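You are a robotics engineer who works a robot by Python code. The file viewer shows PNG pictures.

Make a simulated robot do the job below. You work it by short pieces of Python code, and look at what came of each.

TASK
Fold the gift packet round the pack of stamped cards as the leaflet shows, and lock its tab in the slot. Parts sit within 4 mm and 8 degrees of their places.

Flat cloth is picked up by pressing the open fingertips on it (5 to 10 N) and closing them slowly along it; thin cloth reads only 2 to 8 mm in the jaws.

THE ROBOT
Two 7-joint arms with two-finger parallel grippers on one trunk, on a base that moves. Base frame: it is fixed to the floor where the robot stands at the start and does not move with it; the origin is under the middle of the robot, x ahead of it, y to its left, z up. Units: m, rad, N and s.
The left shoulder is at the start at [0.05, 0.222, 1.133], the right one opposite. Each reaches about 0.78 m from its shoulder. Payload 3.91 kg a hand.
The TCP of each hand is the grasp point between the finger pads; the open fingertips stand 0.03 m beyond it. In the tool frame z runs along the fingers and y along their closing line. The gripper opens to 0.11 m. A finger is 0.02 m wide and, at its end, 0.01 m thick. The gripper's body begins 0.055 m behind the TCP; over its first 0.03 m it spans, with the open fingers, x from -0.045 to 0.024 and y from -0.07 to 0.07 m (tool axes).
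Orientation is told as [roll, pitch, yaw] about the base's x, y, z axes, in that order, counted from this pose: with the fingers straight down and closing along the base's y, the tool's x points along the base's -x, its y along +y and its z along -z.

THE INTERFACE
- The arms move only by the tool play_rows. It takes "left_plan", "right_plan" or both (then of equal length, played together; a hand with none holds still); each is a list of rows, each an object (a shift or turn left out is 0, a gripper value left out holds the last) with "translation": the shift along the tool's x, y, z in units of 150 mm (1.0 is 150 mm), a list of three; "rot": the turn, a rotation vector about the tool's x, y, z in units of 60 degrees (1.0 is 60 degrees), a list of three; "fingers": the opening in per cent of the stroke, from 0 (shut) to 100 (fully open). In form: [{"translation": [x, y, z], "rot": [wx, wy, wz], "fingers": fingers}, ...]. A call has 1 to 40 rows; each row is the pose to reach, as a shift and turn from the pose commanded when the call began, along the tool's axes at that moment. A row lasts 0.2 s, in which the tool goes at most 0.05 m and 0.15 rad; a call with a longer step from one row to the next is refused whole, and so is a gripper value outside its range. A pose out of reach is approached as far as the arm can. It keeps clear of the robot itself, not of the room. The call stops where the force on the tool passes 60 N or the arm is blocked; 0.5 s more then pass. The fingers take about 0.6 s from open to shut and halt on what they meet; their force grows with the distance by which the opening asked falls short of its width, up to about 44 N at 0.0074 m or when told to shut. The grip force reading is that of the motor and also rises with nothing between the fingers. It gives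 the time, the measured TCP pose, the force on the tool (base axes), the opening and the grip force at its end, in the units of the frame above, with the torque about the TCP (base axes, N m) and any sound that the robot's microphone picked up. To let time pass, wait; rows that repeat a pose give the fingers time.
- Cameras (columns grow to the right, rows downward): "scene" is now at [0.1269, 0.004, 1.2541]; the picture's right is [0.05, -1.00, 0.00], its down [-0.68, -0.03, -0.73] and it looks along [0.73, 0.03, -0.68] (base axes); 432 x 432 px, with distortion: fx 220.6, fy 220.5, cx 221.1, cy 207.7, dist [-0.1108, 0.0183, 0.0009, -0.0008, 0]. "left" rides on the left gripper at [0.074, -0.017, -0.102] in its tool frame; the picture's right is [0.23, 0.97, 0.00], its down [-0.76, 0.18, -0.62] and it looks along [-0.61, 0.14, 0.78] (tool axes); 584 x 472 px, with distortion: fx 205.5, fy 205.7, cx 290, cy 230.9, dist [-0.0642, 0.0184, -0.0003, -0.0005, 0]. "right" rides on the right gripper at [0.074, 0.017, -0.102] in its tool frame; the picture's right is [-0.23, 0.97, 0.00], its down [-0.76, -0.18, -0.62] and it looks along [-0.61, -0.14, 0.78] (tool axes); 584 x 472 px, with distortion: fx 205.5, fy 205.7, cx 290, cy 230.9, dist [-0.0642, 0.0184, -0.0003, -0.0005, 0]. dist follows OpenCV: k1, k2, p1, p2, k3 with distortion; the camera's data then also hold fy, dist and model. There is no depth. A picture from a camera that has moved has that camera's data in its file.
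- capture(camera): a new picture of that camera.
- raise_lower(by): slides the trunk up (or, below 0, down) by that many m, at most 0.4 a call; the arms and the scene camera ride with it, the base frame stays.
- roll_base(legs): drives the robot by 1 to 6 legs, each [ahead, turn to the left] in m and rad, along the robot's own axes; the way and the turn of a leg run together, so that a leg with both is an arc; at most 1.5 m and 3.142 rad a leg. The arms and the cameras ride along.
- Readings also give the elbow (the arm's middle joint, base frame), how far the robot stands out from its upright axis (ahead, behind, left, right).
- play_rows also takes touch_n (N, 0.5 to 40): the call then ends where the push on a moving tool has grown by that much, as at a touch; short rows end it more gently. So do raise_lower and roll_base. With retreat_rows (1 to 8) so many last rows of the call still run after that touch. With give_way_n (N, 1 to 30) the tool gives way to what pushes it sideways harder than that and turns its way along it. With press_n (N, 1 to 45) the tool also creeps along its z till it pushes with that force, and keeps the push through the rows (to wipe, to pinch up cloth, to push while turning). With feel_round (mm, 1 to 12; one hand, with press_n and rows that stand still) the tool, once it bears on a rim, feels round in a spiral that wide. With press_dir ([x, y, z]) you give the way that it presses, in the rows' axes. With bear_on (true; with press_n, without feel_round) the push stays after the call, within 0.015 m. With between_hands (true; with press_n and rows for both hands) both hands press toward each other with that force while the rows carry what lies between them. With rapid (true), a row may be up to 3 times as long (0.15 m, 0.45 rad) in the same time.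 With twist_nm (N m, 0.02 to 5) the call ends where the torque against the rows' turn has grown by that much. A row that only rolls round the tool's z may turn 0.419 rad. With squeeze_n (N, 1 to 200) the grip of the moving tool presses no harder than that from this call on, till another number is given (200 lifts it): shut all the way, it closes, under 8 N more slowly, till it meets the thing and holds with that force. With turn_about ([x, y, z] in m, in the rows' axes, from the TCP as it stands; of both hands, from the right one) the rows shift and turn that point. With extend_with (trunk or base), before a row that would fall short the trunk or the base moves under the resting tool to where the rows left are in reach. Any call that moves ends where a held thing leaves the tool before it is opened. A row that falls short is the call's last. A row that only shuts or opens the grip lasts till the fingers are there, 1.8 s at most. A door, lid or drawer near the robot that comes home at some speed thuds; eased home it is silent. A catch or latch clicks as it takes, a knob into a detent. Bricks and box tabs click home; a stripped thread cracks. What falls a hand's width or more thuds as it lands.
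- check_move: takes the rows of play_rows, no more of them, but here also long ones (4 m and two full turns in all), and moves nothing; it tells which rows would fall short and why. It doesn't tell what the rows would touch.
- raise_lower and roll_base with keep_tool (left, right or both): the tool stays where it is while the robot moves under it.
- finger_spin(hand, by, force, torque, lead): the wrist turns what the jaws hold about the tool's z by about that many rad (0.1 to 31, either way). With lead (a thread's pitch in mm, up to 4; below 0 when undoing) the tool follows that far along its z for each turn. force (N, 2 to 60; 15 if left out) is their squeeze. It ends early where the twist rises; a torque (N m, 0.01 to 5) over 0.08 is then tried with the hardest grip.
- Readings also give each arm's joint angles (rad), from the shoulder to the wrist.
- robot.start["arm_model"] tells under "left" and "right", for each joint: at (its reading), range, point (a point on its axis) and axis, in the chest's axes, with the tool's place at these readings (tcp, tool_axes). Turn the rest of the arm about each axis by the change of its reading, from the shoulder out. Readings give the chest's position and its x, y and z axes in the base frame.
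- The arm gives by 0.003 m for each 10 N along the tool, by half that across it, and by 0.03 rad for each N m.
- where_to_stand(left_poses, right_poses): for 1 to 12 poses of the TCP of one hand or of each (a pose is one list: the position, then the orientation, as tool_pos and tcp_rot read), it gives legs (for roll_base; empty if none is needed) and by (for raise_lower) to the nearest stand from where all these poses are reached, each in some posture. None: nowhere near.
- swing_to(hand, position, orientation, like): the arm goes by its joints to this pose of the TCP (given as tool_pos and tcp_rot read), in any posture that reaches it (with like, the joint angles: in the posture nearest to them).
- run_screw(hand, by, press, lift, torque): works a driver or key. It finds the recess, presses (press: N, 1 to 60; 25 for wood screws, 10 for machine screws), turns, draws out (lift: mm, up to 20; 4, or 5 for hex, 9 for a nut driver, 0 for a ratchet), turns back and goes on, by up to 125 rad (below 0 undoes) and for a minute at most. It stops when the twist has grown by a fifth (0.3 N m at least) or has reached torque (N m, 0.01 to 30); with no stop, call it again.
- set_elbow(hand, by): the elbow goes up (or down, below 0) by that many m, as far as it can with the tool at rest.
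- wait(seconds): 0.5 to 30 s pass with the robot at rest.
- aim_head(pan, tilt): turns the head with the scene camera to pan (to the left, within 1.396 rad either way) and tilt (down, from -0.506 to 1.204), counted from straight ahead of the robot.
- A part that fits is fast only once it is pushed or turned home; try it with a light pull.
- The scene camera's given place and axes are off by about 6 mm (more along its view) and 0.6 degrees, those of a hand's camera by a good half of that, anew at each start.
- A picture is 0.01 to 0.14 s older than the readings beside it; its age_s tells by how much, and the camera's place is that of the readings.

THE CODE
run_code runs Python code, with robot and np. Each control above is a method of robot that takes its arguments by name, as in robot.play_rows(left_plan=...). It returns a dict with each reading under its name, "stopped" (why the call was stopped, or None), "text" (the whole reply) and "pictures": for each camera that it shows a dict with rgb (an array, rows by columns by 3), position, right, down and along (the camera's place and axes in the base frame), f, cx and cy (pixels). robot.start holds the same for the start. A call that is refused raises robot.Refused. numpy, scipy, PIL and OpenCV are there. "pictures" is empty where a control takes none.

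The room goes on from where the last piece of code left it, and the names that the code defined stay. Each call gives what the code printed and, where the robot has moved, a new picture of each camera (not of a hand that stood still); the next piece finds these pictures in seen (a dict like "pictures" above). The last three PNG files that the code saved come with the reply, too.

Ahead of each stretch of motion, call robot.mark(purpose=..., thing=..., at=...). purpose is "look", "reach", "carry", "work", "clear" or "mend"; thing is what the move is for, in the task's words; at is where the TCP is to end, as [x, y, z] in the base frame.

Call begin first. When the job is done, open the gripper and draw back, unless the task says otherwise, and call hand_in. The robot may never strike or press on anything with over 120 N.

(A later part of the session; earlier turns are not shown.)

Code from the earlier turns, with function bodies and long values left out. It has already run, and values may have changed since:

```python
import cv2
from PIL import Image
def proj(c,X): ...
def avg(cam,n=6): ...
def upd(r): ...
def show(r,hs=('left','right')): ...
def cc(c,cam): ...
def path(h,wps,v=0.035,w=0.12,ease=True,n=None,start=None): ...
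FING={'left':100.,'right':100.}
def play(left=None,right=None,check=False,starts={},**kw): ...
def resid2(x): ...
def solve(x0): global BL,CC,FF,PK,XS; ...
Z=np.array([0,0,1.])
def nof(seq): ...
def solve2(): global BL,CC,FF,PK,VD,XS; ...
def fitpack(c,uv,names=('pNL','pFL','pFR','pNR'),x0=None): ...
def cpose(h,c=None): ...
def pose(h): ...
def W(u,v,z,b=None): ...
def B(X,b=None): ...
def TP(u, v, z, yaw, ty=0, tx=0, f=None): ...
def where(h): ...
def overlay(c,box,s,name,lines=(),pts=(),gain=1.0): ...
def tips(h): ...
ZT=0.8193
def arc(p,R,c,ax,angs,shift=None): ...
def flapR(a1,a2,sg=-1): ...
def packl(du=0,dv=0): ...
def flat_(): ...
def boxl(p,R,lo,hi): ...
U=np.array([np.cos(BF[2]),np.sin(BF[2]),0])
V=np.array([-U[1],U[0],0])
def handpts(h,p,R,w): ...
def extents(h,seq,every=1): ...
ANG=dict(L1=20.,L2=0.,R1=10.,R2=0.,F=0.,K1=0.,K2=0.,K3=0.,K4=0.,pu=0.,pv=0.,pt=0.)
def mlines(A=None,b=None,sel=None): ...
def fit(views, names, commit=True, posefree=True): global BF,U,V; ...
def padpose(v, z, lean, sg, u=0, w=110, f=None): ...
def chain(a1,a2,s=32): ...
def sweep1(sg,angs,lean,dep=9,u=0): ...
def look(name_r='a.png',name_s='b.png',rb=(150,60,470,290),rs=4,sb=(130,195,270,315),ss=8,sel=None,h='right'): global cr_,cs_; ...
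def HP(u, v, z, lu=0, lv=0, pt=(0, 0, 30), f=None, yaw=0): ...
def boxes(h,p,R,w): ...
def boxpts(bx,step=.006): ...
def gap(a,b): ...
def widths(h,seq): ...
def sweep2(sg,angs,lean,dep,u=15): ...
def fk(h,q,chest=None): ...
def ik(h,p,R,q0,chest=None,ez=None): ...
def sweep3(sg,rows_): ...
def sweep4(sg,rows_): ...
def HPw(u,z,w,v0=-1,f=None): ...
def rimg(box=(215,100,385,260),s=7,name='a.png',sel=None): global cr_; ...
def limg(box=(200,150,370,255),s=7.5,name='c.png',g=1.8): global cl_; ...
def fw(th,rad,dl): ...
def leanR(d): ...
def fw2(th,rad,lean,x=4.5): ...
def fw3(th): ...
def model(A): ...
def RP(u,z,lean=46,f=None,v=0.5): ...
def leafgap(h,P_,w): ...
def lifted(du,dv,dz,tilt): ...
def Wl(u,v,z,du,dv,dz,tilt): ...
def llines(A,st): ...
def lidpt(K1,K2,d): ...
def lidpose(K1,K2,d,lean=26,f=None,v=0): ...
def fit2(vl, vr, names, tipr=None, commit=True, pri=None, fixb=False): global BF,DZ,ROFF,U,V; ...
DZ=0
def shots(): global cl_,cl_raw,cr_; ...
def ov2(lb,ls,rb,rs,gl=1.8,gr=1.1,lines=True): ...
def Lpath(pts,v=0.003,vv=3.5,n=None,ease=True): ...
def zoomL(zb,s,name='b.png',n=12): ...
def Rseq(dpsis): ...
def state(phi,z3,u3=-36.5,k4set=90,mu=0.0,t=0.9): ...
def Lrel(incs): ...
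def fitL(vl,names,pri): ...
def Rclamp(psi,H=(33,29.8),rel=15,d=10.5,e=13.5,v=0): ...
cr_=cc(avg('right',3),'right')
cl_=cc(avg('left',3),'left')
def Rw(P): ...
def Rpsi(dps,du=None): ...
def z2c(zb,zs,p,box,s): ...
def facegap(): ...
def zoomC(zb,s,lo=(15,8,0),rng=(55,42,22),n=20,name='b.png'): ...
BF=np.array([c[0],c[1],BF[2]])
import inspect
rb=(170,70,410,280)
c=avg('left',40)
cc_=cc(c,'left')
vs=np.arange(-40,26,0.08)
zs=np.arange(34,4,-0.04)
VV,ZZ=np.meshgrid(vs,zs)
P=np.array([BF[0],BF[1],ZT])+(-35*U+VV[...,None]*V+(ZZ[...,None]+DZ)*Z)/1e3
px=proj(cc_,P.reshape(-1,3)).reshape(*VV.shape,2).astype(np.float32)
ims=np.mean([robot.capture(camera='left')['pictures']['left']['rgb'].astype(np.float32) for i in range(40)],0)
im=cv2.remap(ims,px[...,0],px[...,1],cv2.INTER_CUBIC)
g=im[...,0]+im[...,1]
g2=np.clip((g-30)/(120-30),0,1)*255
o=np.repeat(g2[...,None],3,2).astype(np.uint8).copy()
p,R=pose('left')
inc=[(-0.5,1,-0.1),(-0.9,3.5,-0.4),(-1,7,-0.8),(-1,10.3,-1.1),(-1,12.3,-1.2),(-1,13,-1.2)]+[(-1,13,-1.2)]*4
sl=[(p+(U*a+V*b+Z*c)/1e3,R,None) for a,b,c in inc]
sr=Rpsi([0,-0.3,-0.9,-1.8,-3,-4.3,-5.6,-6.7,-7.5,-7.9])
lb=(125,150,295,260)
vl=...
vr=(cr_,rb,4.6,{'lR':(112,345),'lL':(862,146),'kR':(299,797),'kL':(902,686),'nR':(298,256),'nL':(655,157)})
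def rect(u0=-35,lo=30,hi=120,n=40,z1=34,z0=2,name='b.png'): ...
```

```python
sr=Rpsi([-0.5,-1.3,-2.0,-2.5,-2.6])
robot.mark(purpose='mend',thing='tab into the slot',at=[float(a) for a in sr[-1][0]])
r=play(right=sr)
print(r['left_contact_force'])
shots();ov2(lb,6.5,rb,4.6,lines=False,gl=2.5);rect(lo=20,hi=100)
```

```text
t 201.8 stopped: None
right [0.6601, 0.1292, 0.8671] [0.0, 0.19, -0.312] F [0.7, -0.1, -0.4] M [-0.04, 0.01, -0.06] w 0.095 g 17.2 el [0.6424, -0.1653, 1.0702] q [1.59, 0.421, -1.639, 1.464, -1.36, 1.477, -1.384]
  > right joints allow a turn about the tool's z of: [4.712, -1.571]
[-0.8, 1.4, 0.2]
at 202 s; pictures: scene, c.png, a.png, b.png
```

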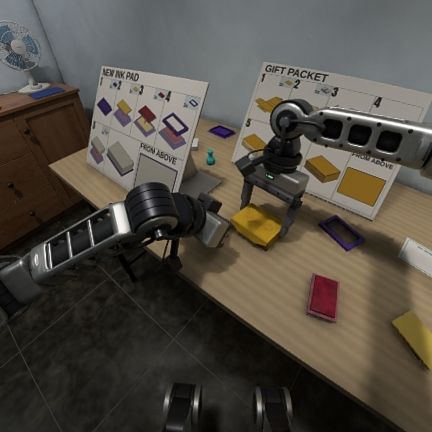

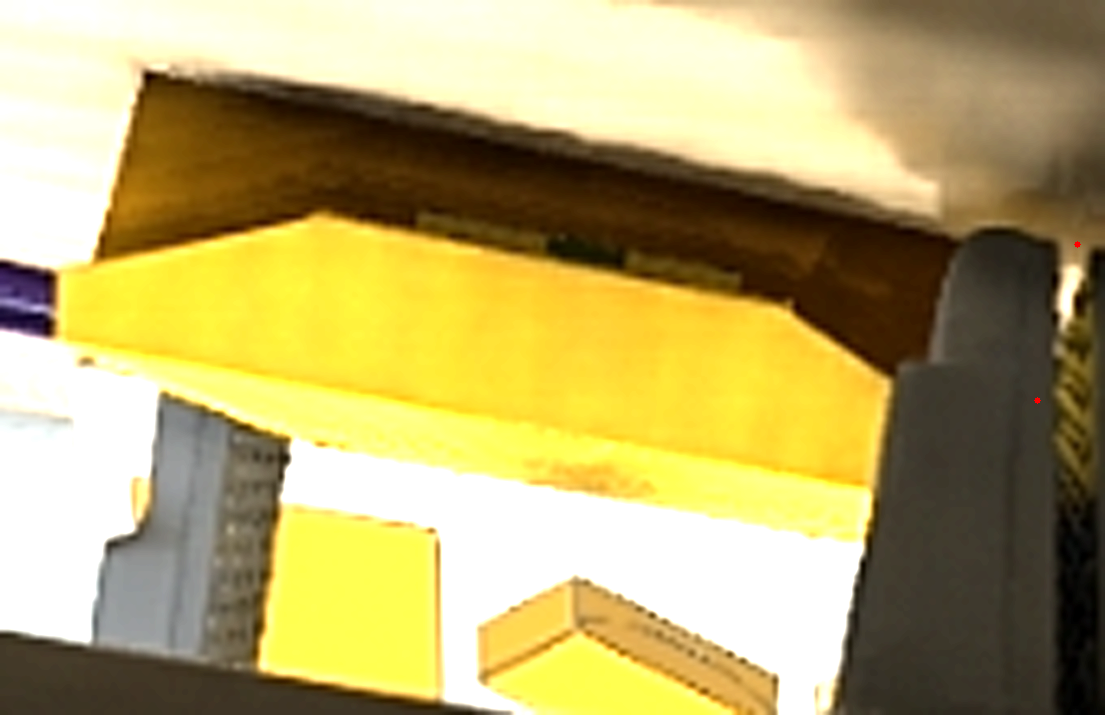

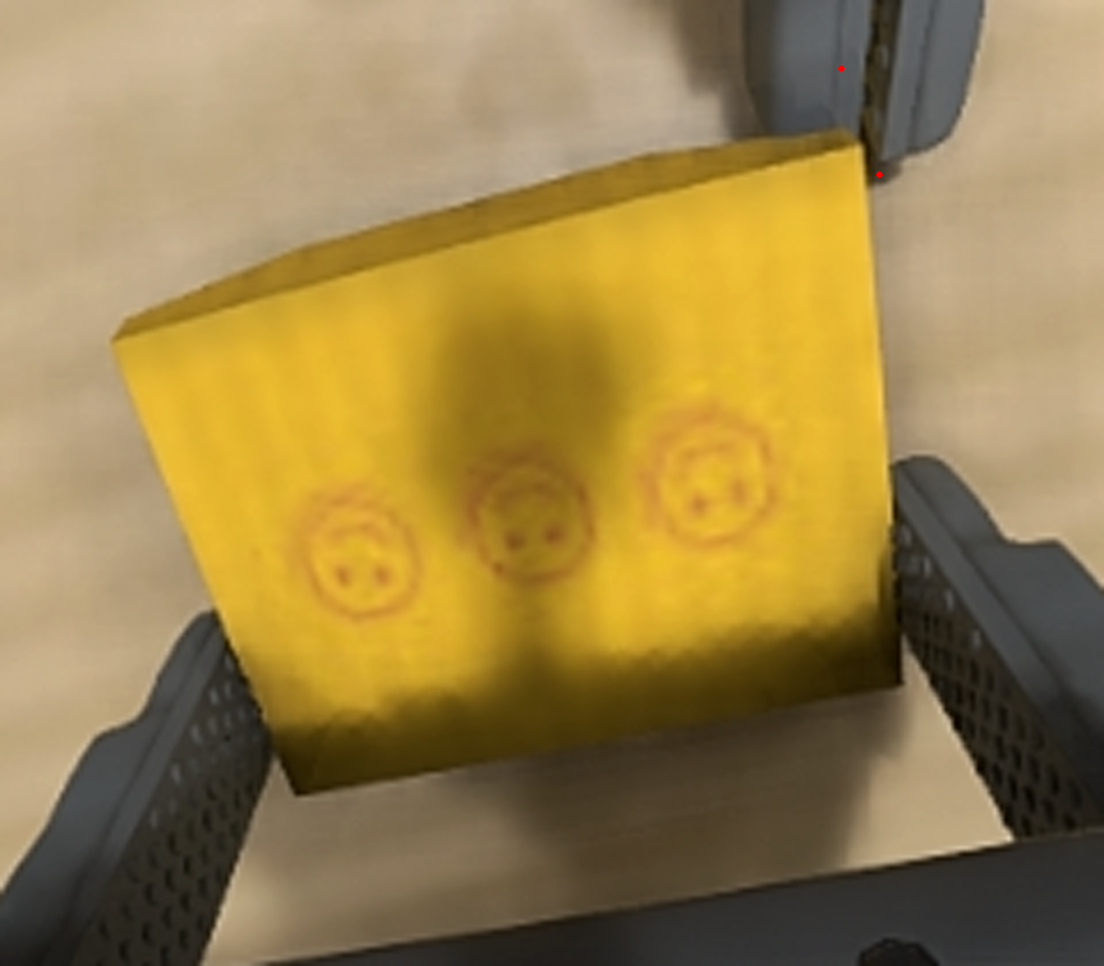

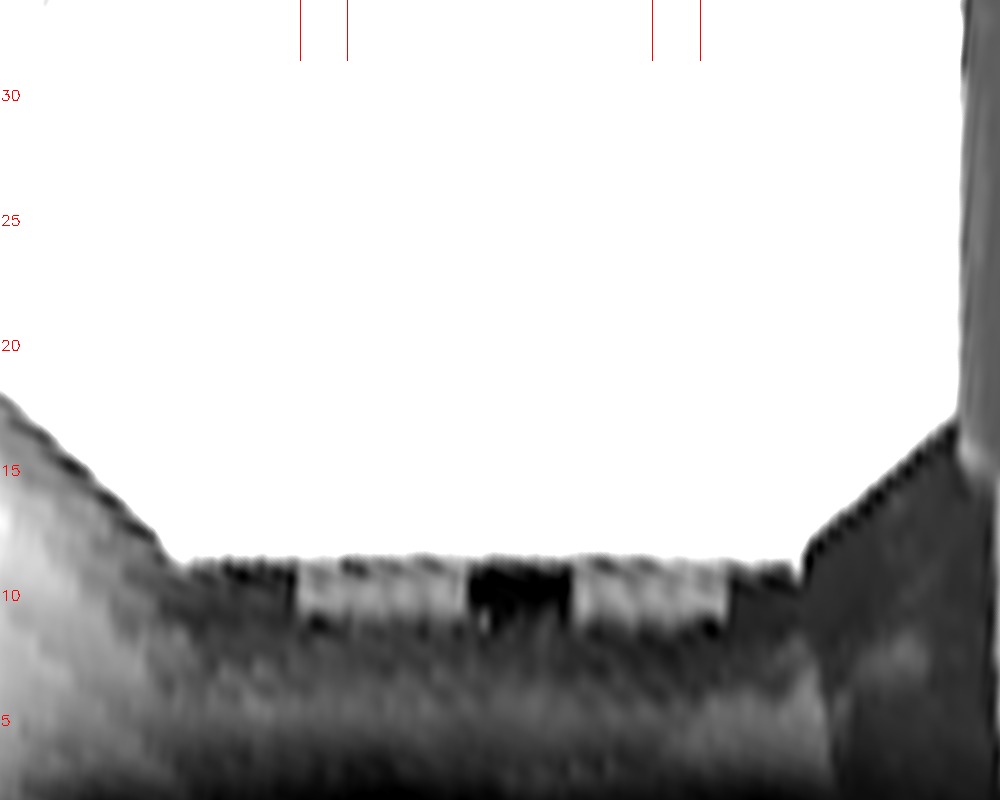

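```python
vl=(cl_,lb,6.5,{'eR':(146,72),'s0R':(420,210),'s0L':(743,274),'lR':(54,338),'mR':(57,272),'nR':(318,211),'nL':(790,302)})
vr=(cr_,rb,4.6,{'lR':(112,345),'lL':(862,146),'kR':(299,797),'kL':(902,686),'nR':(298,251),'nL':(651,154)})
s=fit2(vl,vr,['F','K1','K2','K3'],pri={'F':2,'K1':2})
D=model(ANG);print(D['mL'],D['nL'])
ov2(lb,6.5,(300,70,390,130),12,gl=2.5,gr=1.6)
c=avg('scene',12);Image.fromarray(c['rgb'][190:260,205:295]).resize((1080,840),Image.BICUBIC).save('b.png')
r=robot.wait(seconds=0.5);upd(r);show(r)
```

```text
shift [0.3 1.  0. ] sd [0.9 0.8] dz 0.1+-0.3 turn 0.5 {'F': '94.3+-2.0', 'K1': '94.8+-1.2', 'K2': '84.9+-1.4', 'K3': '70.7+-1.0'} roff [-0.5 -1.7  0.5  0.5 -0.5 -0.2] w 4.0 rms 1.28
{'kL': [32.1, 29.7], 'lL': [-37.3, 30.1], 'nL': [-43.1, 13.9], 'yL': [-36.6, 11.0], 'fL': [-32.5, 27.1], 's0L': [-33.9, 8.8], 's1L': [-33.6, 12.7]}
PF in packet frame [-33.6  52.2  16.4]
(np.float64(-39.68395262327833), 48, np.float64(23.556576656556672)) (np.float64(-43.149778813290055), 24.3, np.float64(13.857192716293827))
t 202.3 stopped: None
left [0.599, 0.2022, 0.8515] [0.0, -0.787, -0.301] F [-2.0, 2.1, -1.0] M [-0.01, 0.01, 0.03] w 0.0016 g 0.0 el [0.2758, 0.4315, 0.8862] q [0.757, 0.572, -0.977, 2.14, -2.508, 1.269, -2.625]
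right [0.6601, 0.1291, 0.8672] [0.002, 0.19, -0.312] F [0.0, -0.8, 0.6] M [-0.02, 0.0, -0.02] w 0.095 g 16.3 el [0.6424, -0.1653, 1.0702] q [1.59, 0.421, -1.639, 1.466, -1.36, 1.475, -1.384]
at 202 s; pictures: scene, c.png, a.png, b.png
```

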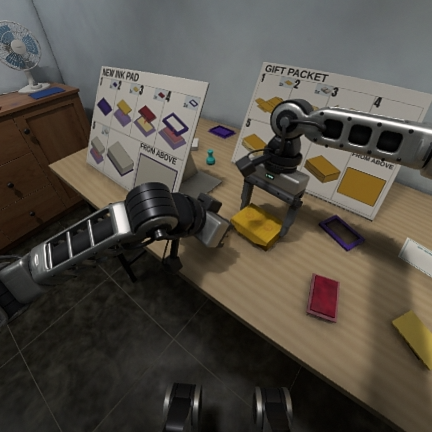

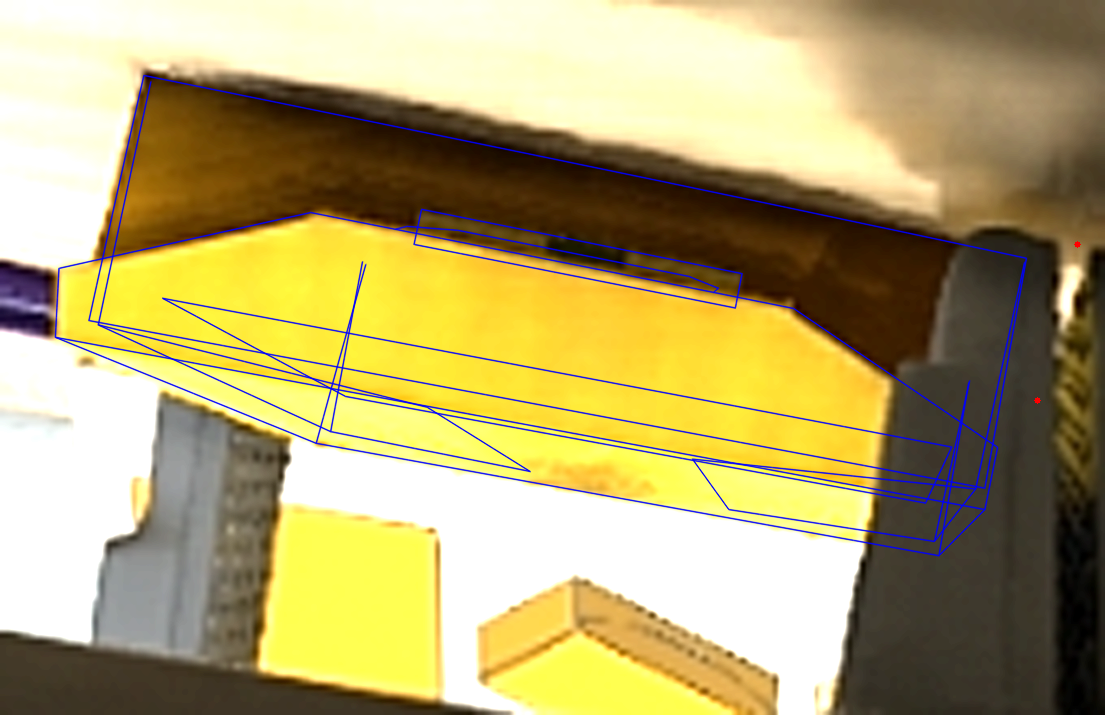

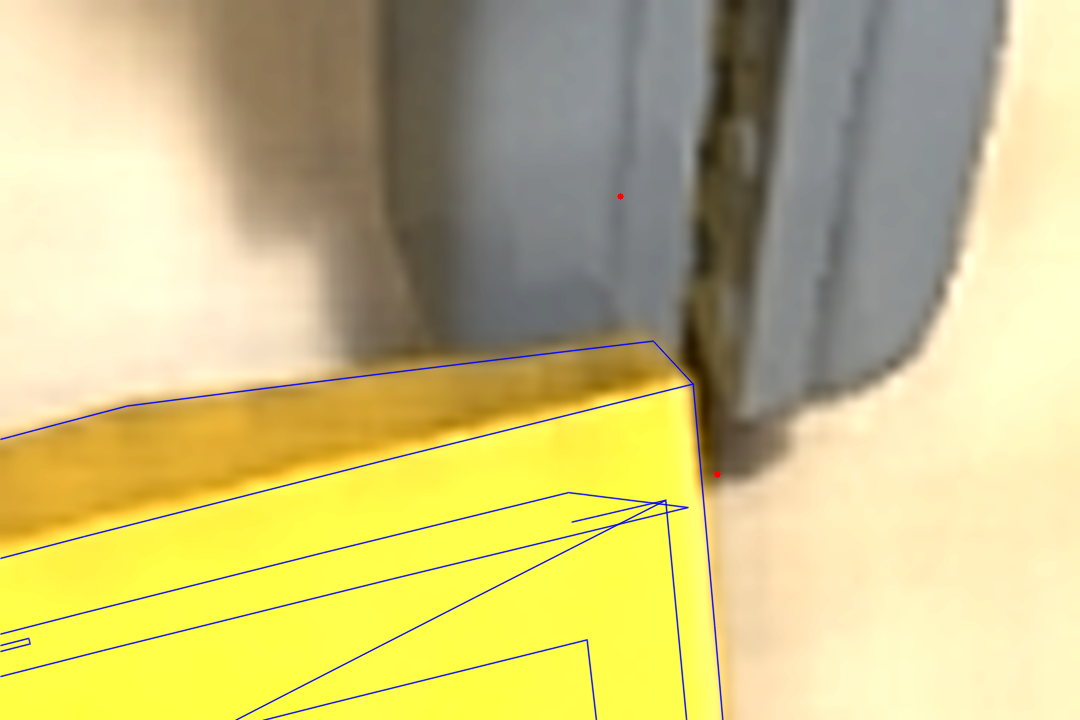

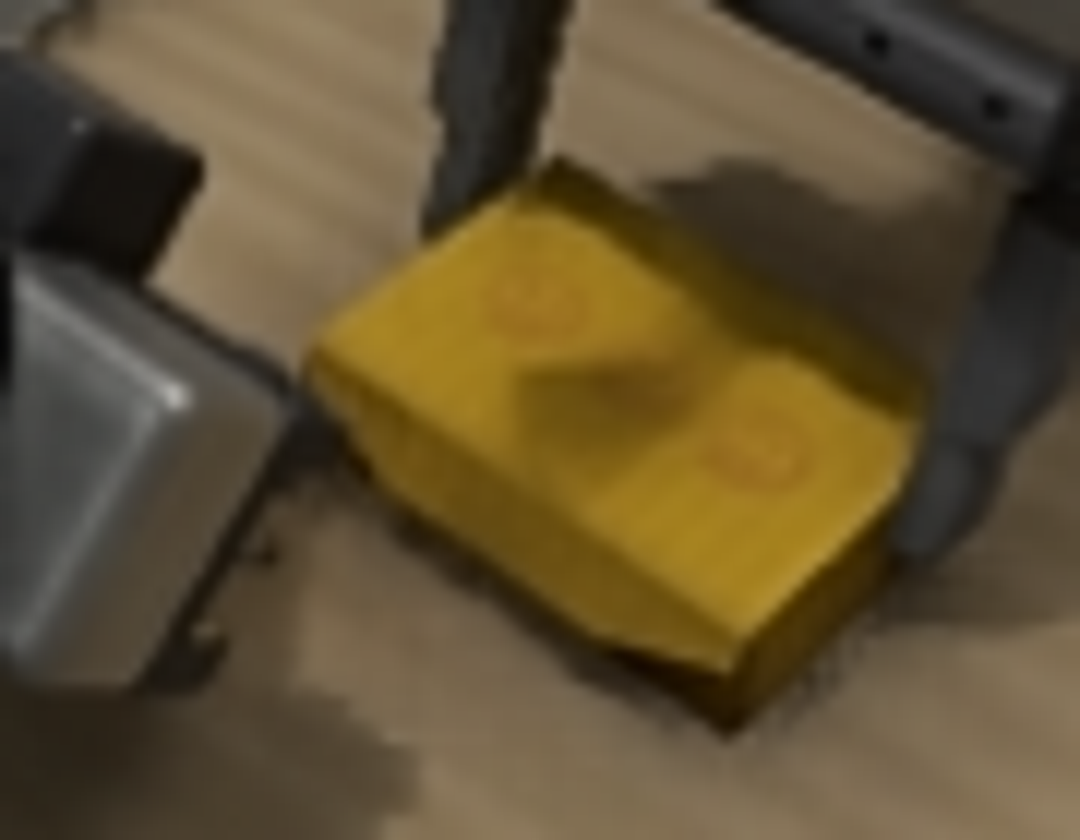

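```python
p,R=pose('left')
pf0=np.array([-33.6,52.2,16.4])
def Lto(pts): return [(p+(U*(a-pf0[0])+V*(b-pf0[1])+Z*(c-pf0[2]))/1e3,R,None) for a,b,c in pts]
sl=nof(path('left',Lto([(-42,52,16.6),(-51,45,17.2),(-52,28,17.7),(-49,18,17.8)]),v=0.007))
sr=Rpsi([-0.2,-0.45,-0.6])
print(len(sl));robot.mark(purpose='mend',thing='flap of the gift packet',at=[float(a) for a in sl[-1][0]])
r=play(left=sl,right=sr)
shots();lb=(180,140,350,250);ov2(lb,6.5,rb,4.6,lines=False,gl=2.5);rect(lo=20,hi=100)
```

```text
9
t 204.6 stopped: None
left [0.5741, 0.1743, 0.8526] [0.001, -0.789, -0.3] F [0.3, -0.3, 0.7] M [0.03, 0.01, -0.01] w 0.002 g 0.0 el [0.2778, 0.4211, 0.8766] q [0.735, 0.538, -1.026, 2.234, -2.595, 1.346, -2.534]
right [0.6597, 0.1287, 0.8685] [0.002, 0.181, -0.314] F [0.4, -0.4, 0.3] M [-0.06, 0.08, 0.02] w 0.095 g 17.0 el [0.642, -0.1666, 1.07] q [1.593, 0.419, -1.642, 1.471, -1.368, 1.475, -1.375]
  > left joints allow a turn about the tool's z of: [1.92, -6.109]
  > right joints allow a turn about the tool's z of: [4.712, -1.571]
at 205 s; pictures: scene, left, c.png, a.png, b.png
```

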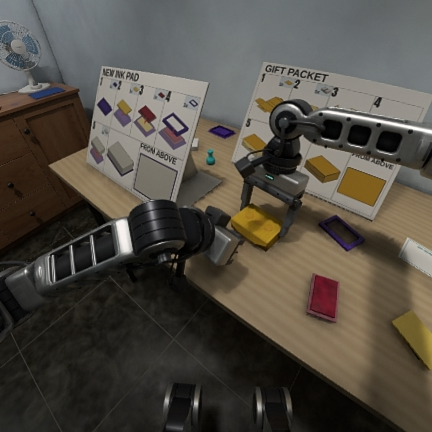

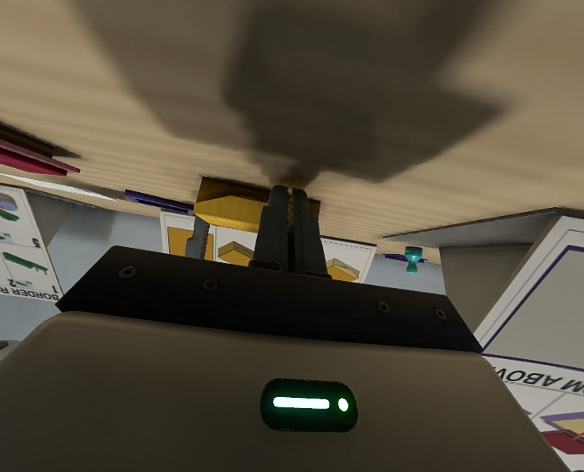

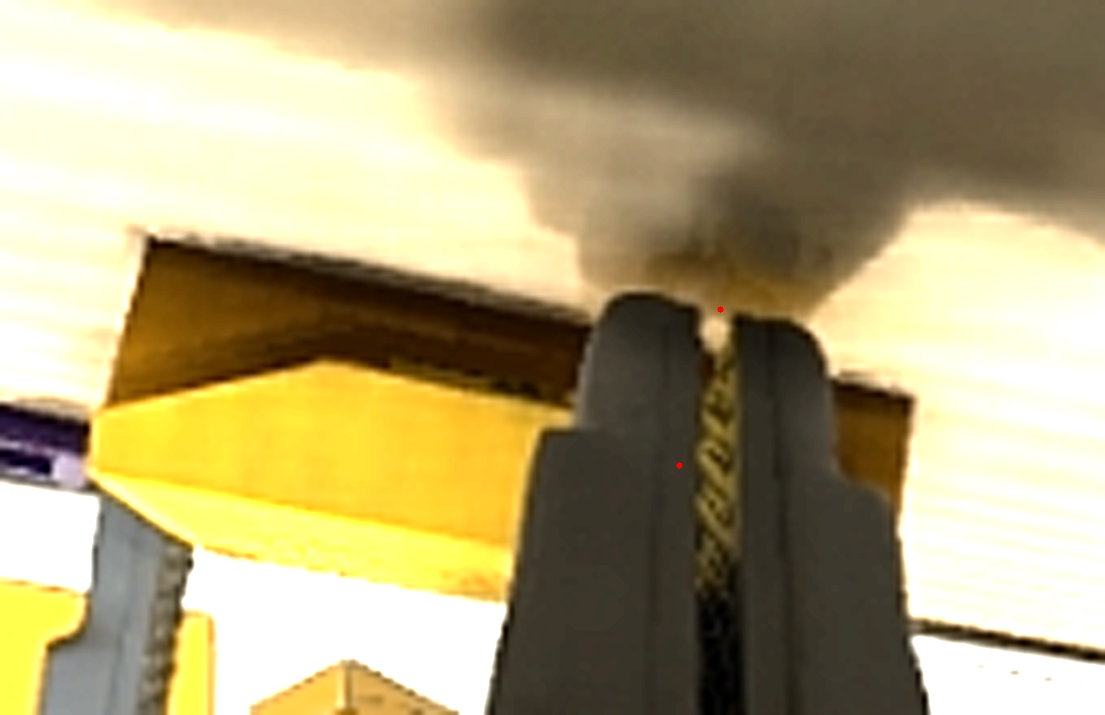

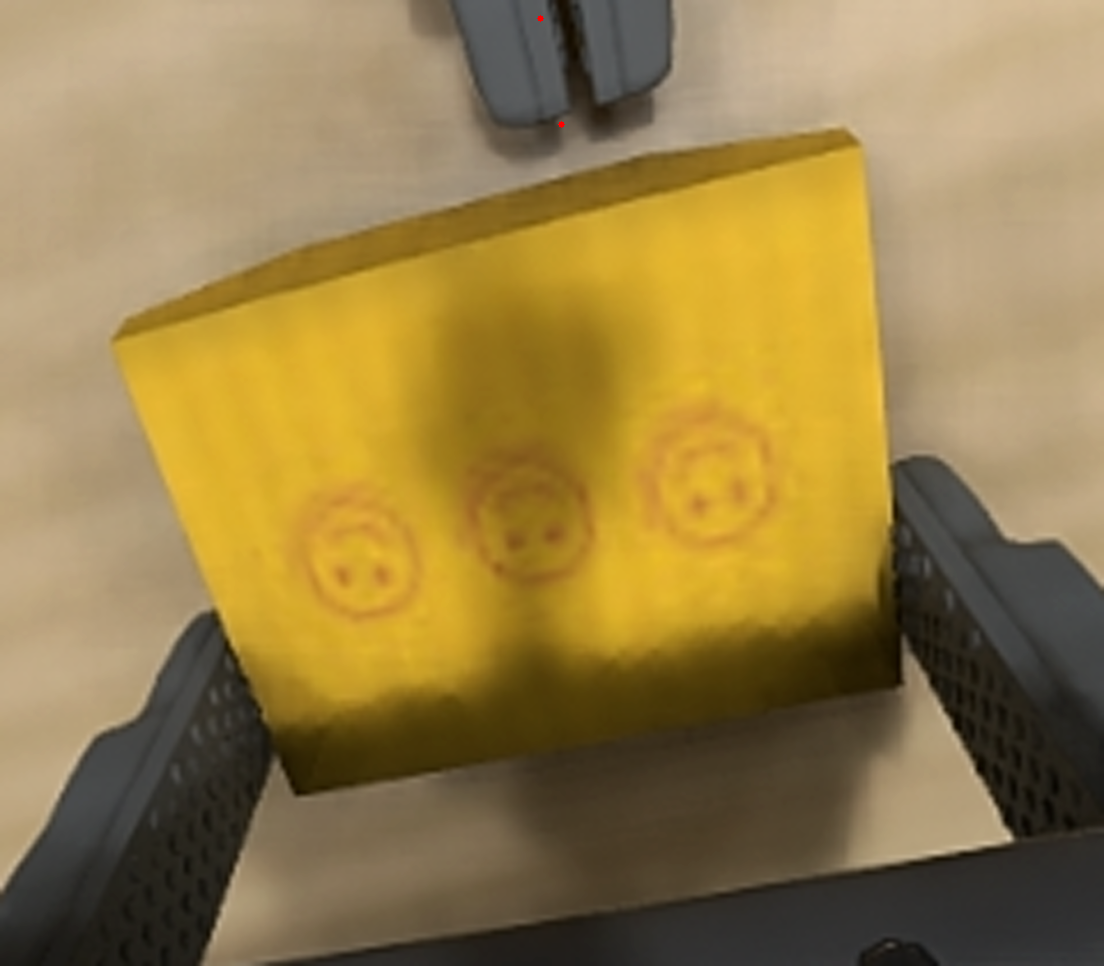

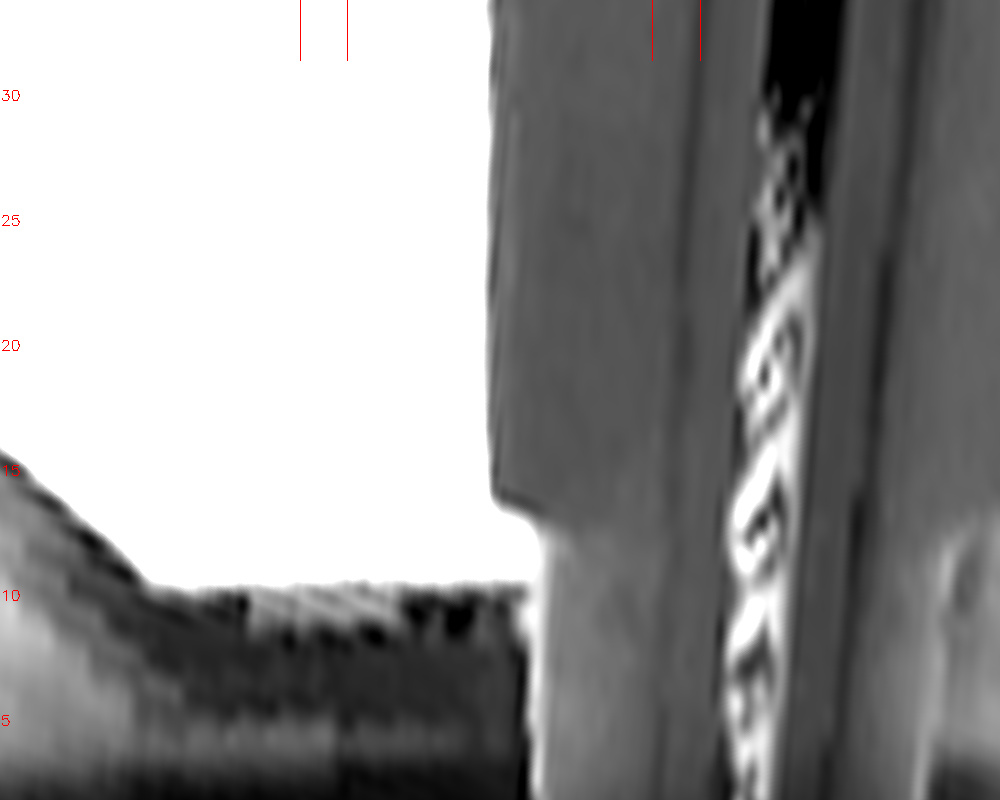

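```python
vl=(cl_,lb,7-0.5,{'eR':(146,235),'eL':(914,397),'s0R':(391,360),'lR':(87,471),'mR':(92,411),'nR':(321,360)})
vr=(cr_,rb,4.6,{'lR':(112,345),'lL':(862,146),'kR':(299,797),'kL':(902,686),'nR':(298,251),'nL':(651,154)})
ANG['F']=85
s=fit2(vl,vr,['F','K1','K2','K3'],pri={'F':6,'K1':2},tipr=[(570,115),(597,106)])
ov2(lb,6.5,rb,4.6,gl=2.5)
zoomL((190,165,280,225),12,n=24)
```

```text
shift [ 0.2 -3.5  0. ] sd [0.6 0.3] dz -0.2+-0.3 turn -1.1 {'F': '90.3+-8.4', 'K1': '92.5+-1.3', 'K2': '87.7+-1.4', 'K3': '70.6+-1.0'} roff [ 0.4  2.2  1.2  0.8 -0.5  1.6] w 3.5 rms 1.14
{'kL': [33.2, 29.8], 'lL': [-36.2, 29.5], 'nL': [-41.9, 13.1], 'yL': [-35.4, 10.3], 'fL': [-34.4, 27.2], 's0L': [-34.5, 8.8], 's1L': [-34.4, 12.7]}
PF in packet frame [-48.1  17.6  18. ]
at 205 s; pictures: c.png, a.png, b.png
```

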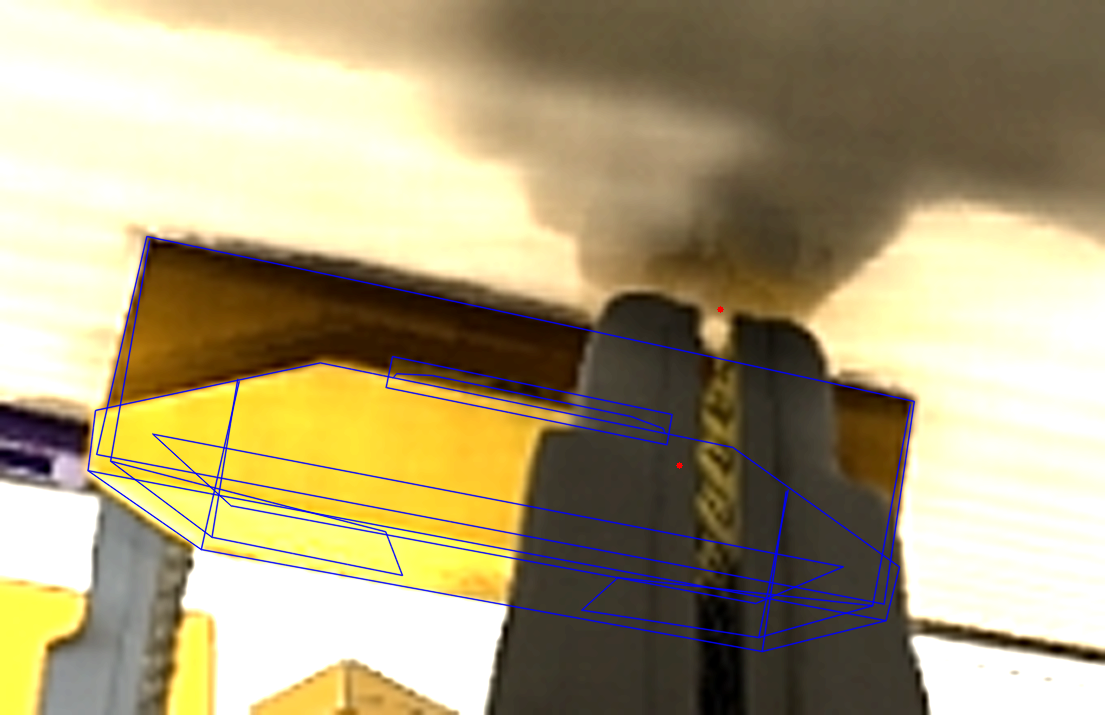

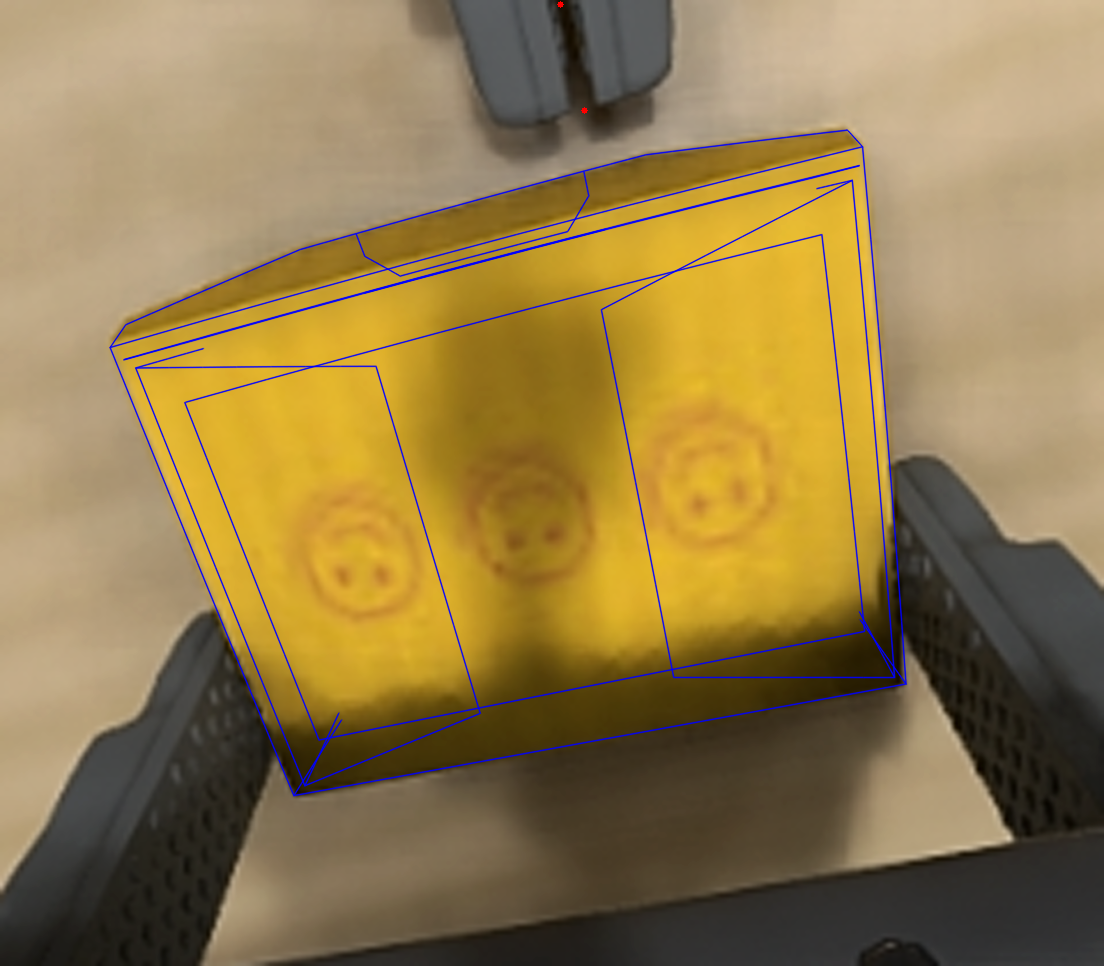

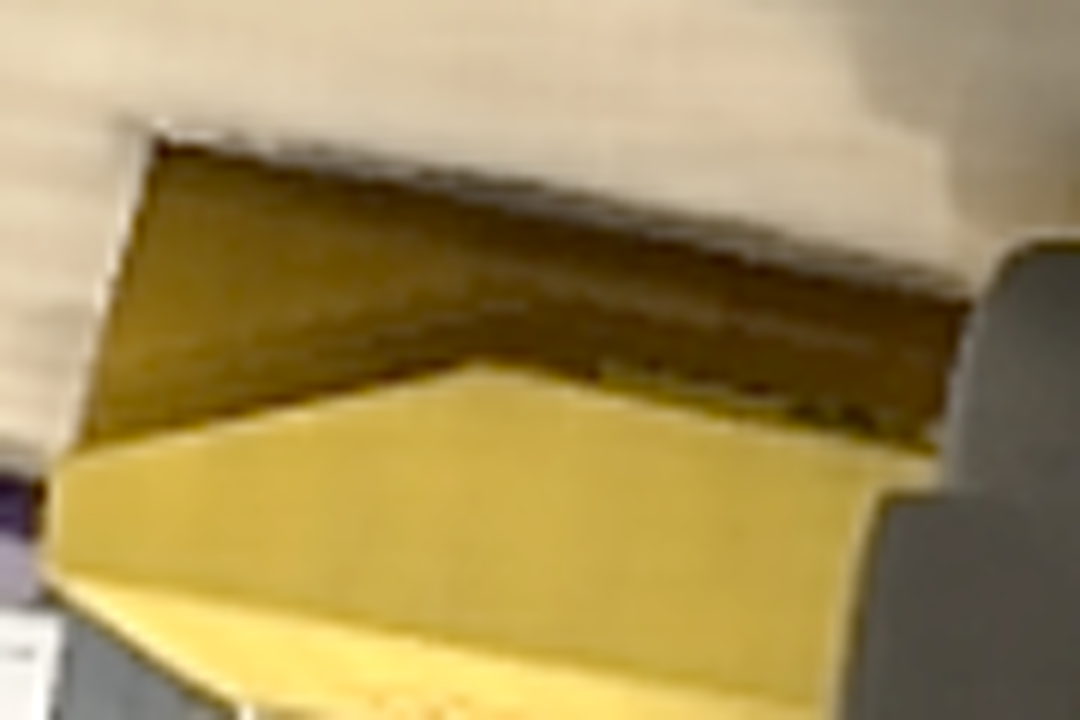

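```python
sl=Lrel([(2.5,-.3),(5.5,-.7),(7.8,-1.0),(9.5,-1.3),(10.8,-1.5),(11.8,-1.6),(12.6,-1.7),(13.3,-1.7),(14,-1.7),(14.6,-1.7),(15.2,-1.7)])
robot.mark(purpose='work',thing='lock the tab in the slot',at=[float(a) for a in sl[-4][0]])
r=play(left=sl,touch_n=5)
print(r['right_contact_force'])
shots();ov2(lb,6.5,rb,4.6,lines=False,gl=2.5)
```

```text
t 207.5 stopped: stopped in row 11 (left hand): the force on the tool changed by as much as was asked; the commanded pose now lies on the row's line, as far along as the tool got
left [0.586, 0.1713, 0.8501] [-0.001, -0.789, -0.3] F [-1.1, 0.2, 0.4] M [-0.03, 0.02, -0.02] w 0.002 g 0.1 el [0.2916, 0.419, 0.8776] q [0.756, 0.504, -1.037, 2.183, -2.595, 1.337, -2.541]
  > left joints allow a turn about the tool's z of: [1.92, -6.109]
  > heard: click
  > stopped in row 11 (left hand): the force on the tool changed by as much as was asked; the commanded pose now lies on the row's line, as far along as the tool got
[0.2, -0.7, -0.7]
at 208 s; pictures: scene, left, c.png, a.png
```

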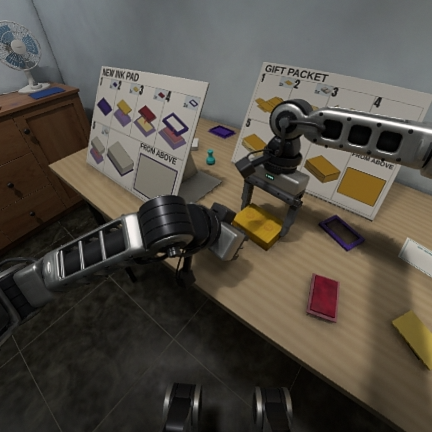

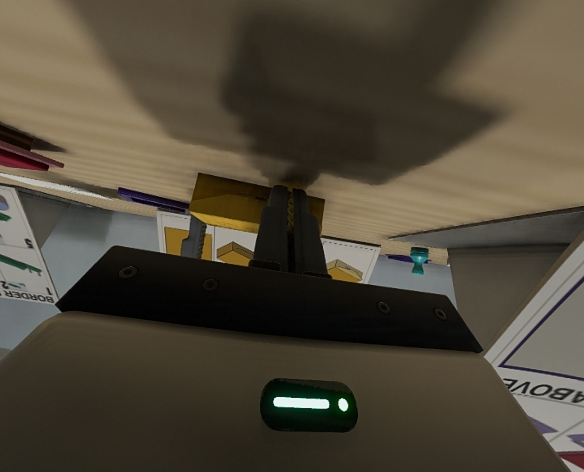

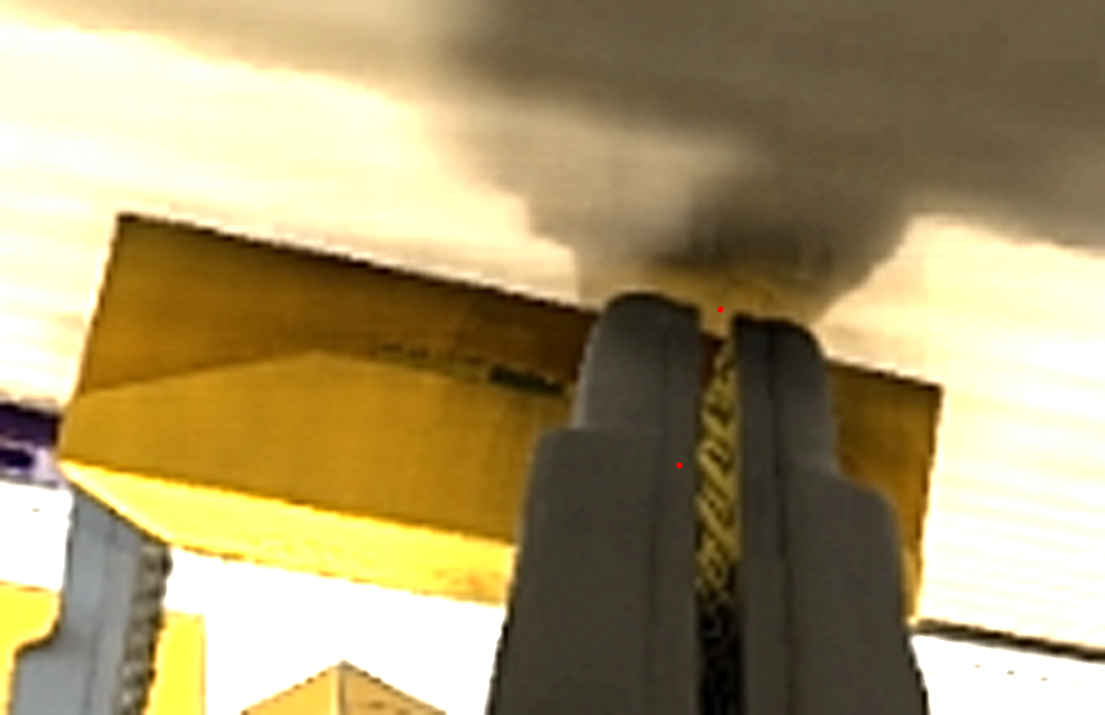

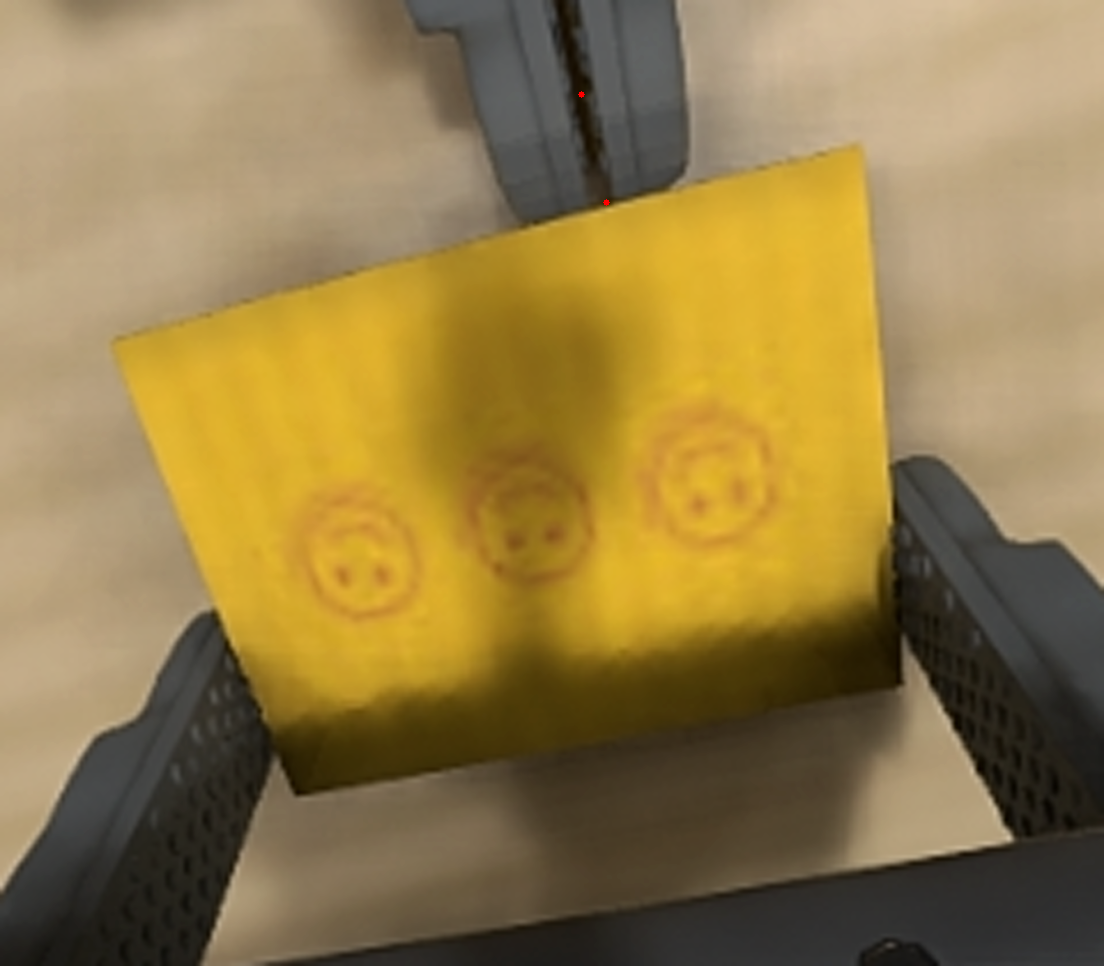

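```python
vl=(cl_,lb,6.5,{'eR':(119,212),'eL':(943,385),'s0R':(377,341),'lR':(57,459),'mR':(68,398),'nR':(314,349)})
vr=(cr_,rb,4.6,{'lR':(112,345),'lL':(862,146),'kR':(299,797),'kL':(902,686)})
ANG['K3']=90
s=fit2(vl,vr,['F','K1','K2','K3'],pri={'F':3,'K1':2,'K3':10})
ov2(lb,6.5,rb,4.6,gl=2.5)
c=avg('scene',12);Image.fromarray(c['rgb'][190:260,205:295]).resize((1080,840),Image.BICUBIC).save('b.png')
where('right');where('left')
print(r['text'])
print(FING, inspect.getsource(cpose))
```

```text
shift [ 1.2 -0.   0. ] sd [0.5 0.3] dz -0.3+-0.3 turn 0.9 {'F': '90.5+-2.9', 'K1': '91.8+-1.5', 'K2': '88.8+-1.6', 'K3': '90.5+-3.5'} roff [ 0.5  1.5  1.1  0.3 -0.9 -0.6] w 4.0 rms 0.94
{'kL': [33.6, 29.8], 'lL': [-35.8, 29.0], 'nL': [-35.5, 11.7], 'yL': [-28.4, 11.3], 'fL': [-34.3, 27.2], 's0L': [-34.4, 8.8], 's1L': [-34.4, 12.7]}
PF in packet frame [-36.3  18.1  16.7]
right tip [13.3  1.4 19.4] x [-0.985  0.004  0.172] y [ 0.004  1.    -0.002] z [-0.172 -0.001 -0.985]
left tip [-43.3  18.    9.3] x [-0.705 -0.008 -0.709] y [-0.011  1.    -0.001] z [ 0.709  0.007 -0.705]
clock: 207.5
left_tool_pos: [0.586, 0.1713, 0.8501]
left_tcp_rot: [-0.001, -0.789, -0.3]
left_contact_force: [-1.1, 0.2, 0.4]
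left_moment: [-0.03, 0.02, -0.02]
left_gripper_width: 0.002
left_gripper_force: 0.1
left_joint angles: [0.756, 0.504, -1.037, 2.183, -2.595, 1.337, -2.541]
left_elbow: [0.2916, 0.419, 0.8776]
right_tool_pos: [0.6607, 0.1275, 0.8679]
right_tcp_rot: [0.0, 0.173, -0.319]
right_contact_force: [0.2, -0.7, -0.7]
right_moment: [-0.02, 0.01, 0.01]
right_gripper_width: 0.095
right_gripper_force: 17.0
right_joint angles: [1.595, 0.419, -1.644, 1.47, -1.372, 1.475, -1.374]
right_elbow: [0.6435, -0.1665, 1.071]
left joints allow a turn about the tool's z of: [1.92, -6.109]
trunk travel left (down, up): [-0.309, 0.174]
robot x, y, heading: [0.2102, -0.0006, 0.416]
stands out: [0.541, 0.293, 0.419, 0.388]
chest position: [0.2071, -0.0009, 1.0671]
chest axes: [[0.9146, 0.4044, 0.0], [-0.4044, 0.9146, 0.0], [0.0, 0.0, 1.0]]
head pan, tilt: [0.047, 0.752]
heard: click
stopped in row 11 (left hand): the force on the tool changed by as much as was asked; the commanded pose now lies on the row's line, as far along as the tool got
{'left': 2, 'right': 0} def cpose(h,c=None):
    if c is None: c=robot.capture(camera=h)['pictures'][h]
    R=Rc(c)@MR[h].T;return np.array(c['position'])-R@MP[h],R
at 208 s; pictures: c.png, a.png, b.png
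```

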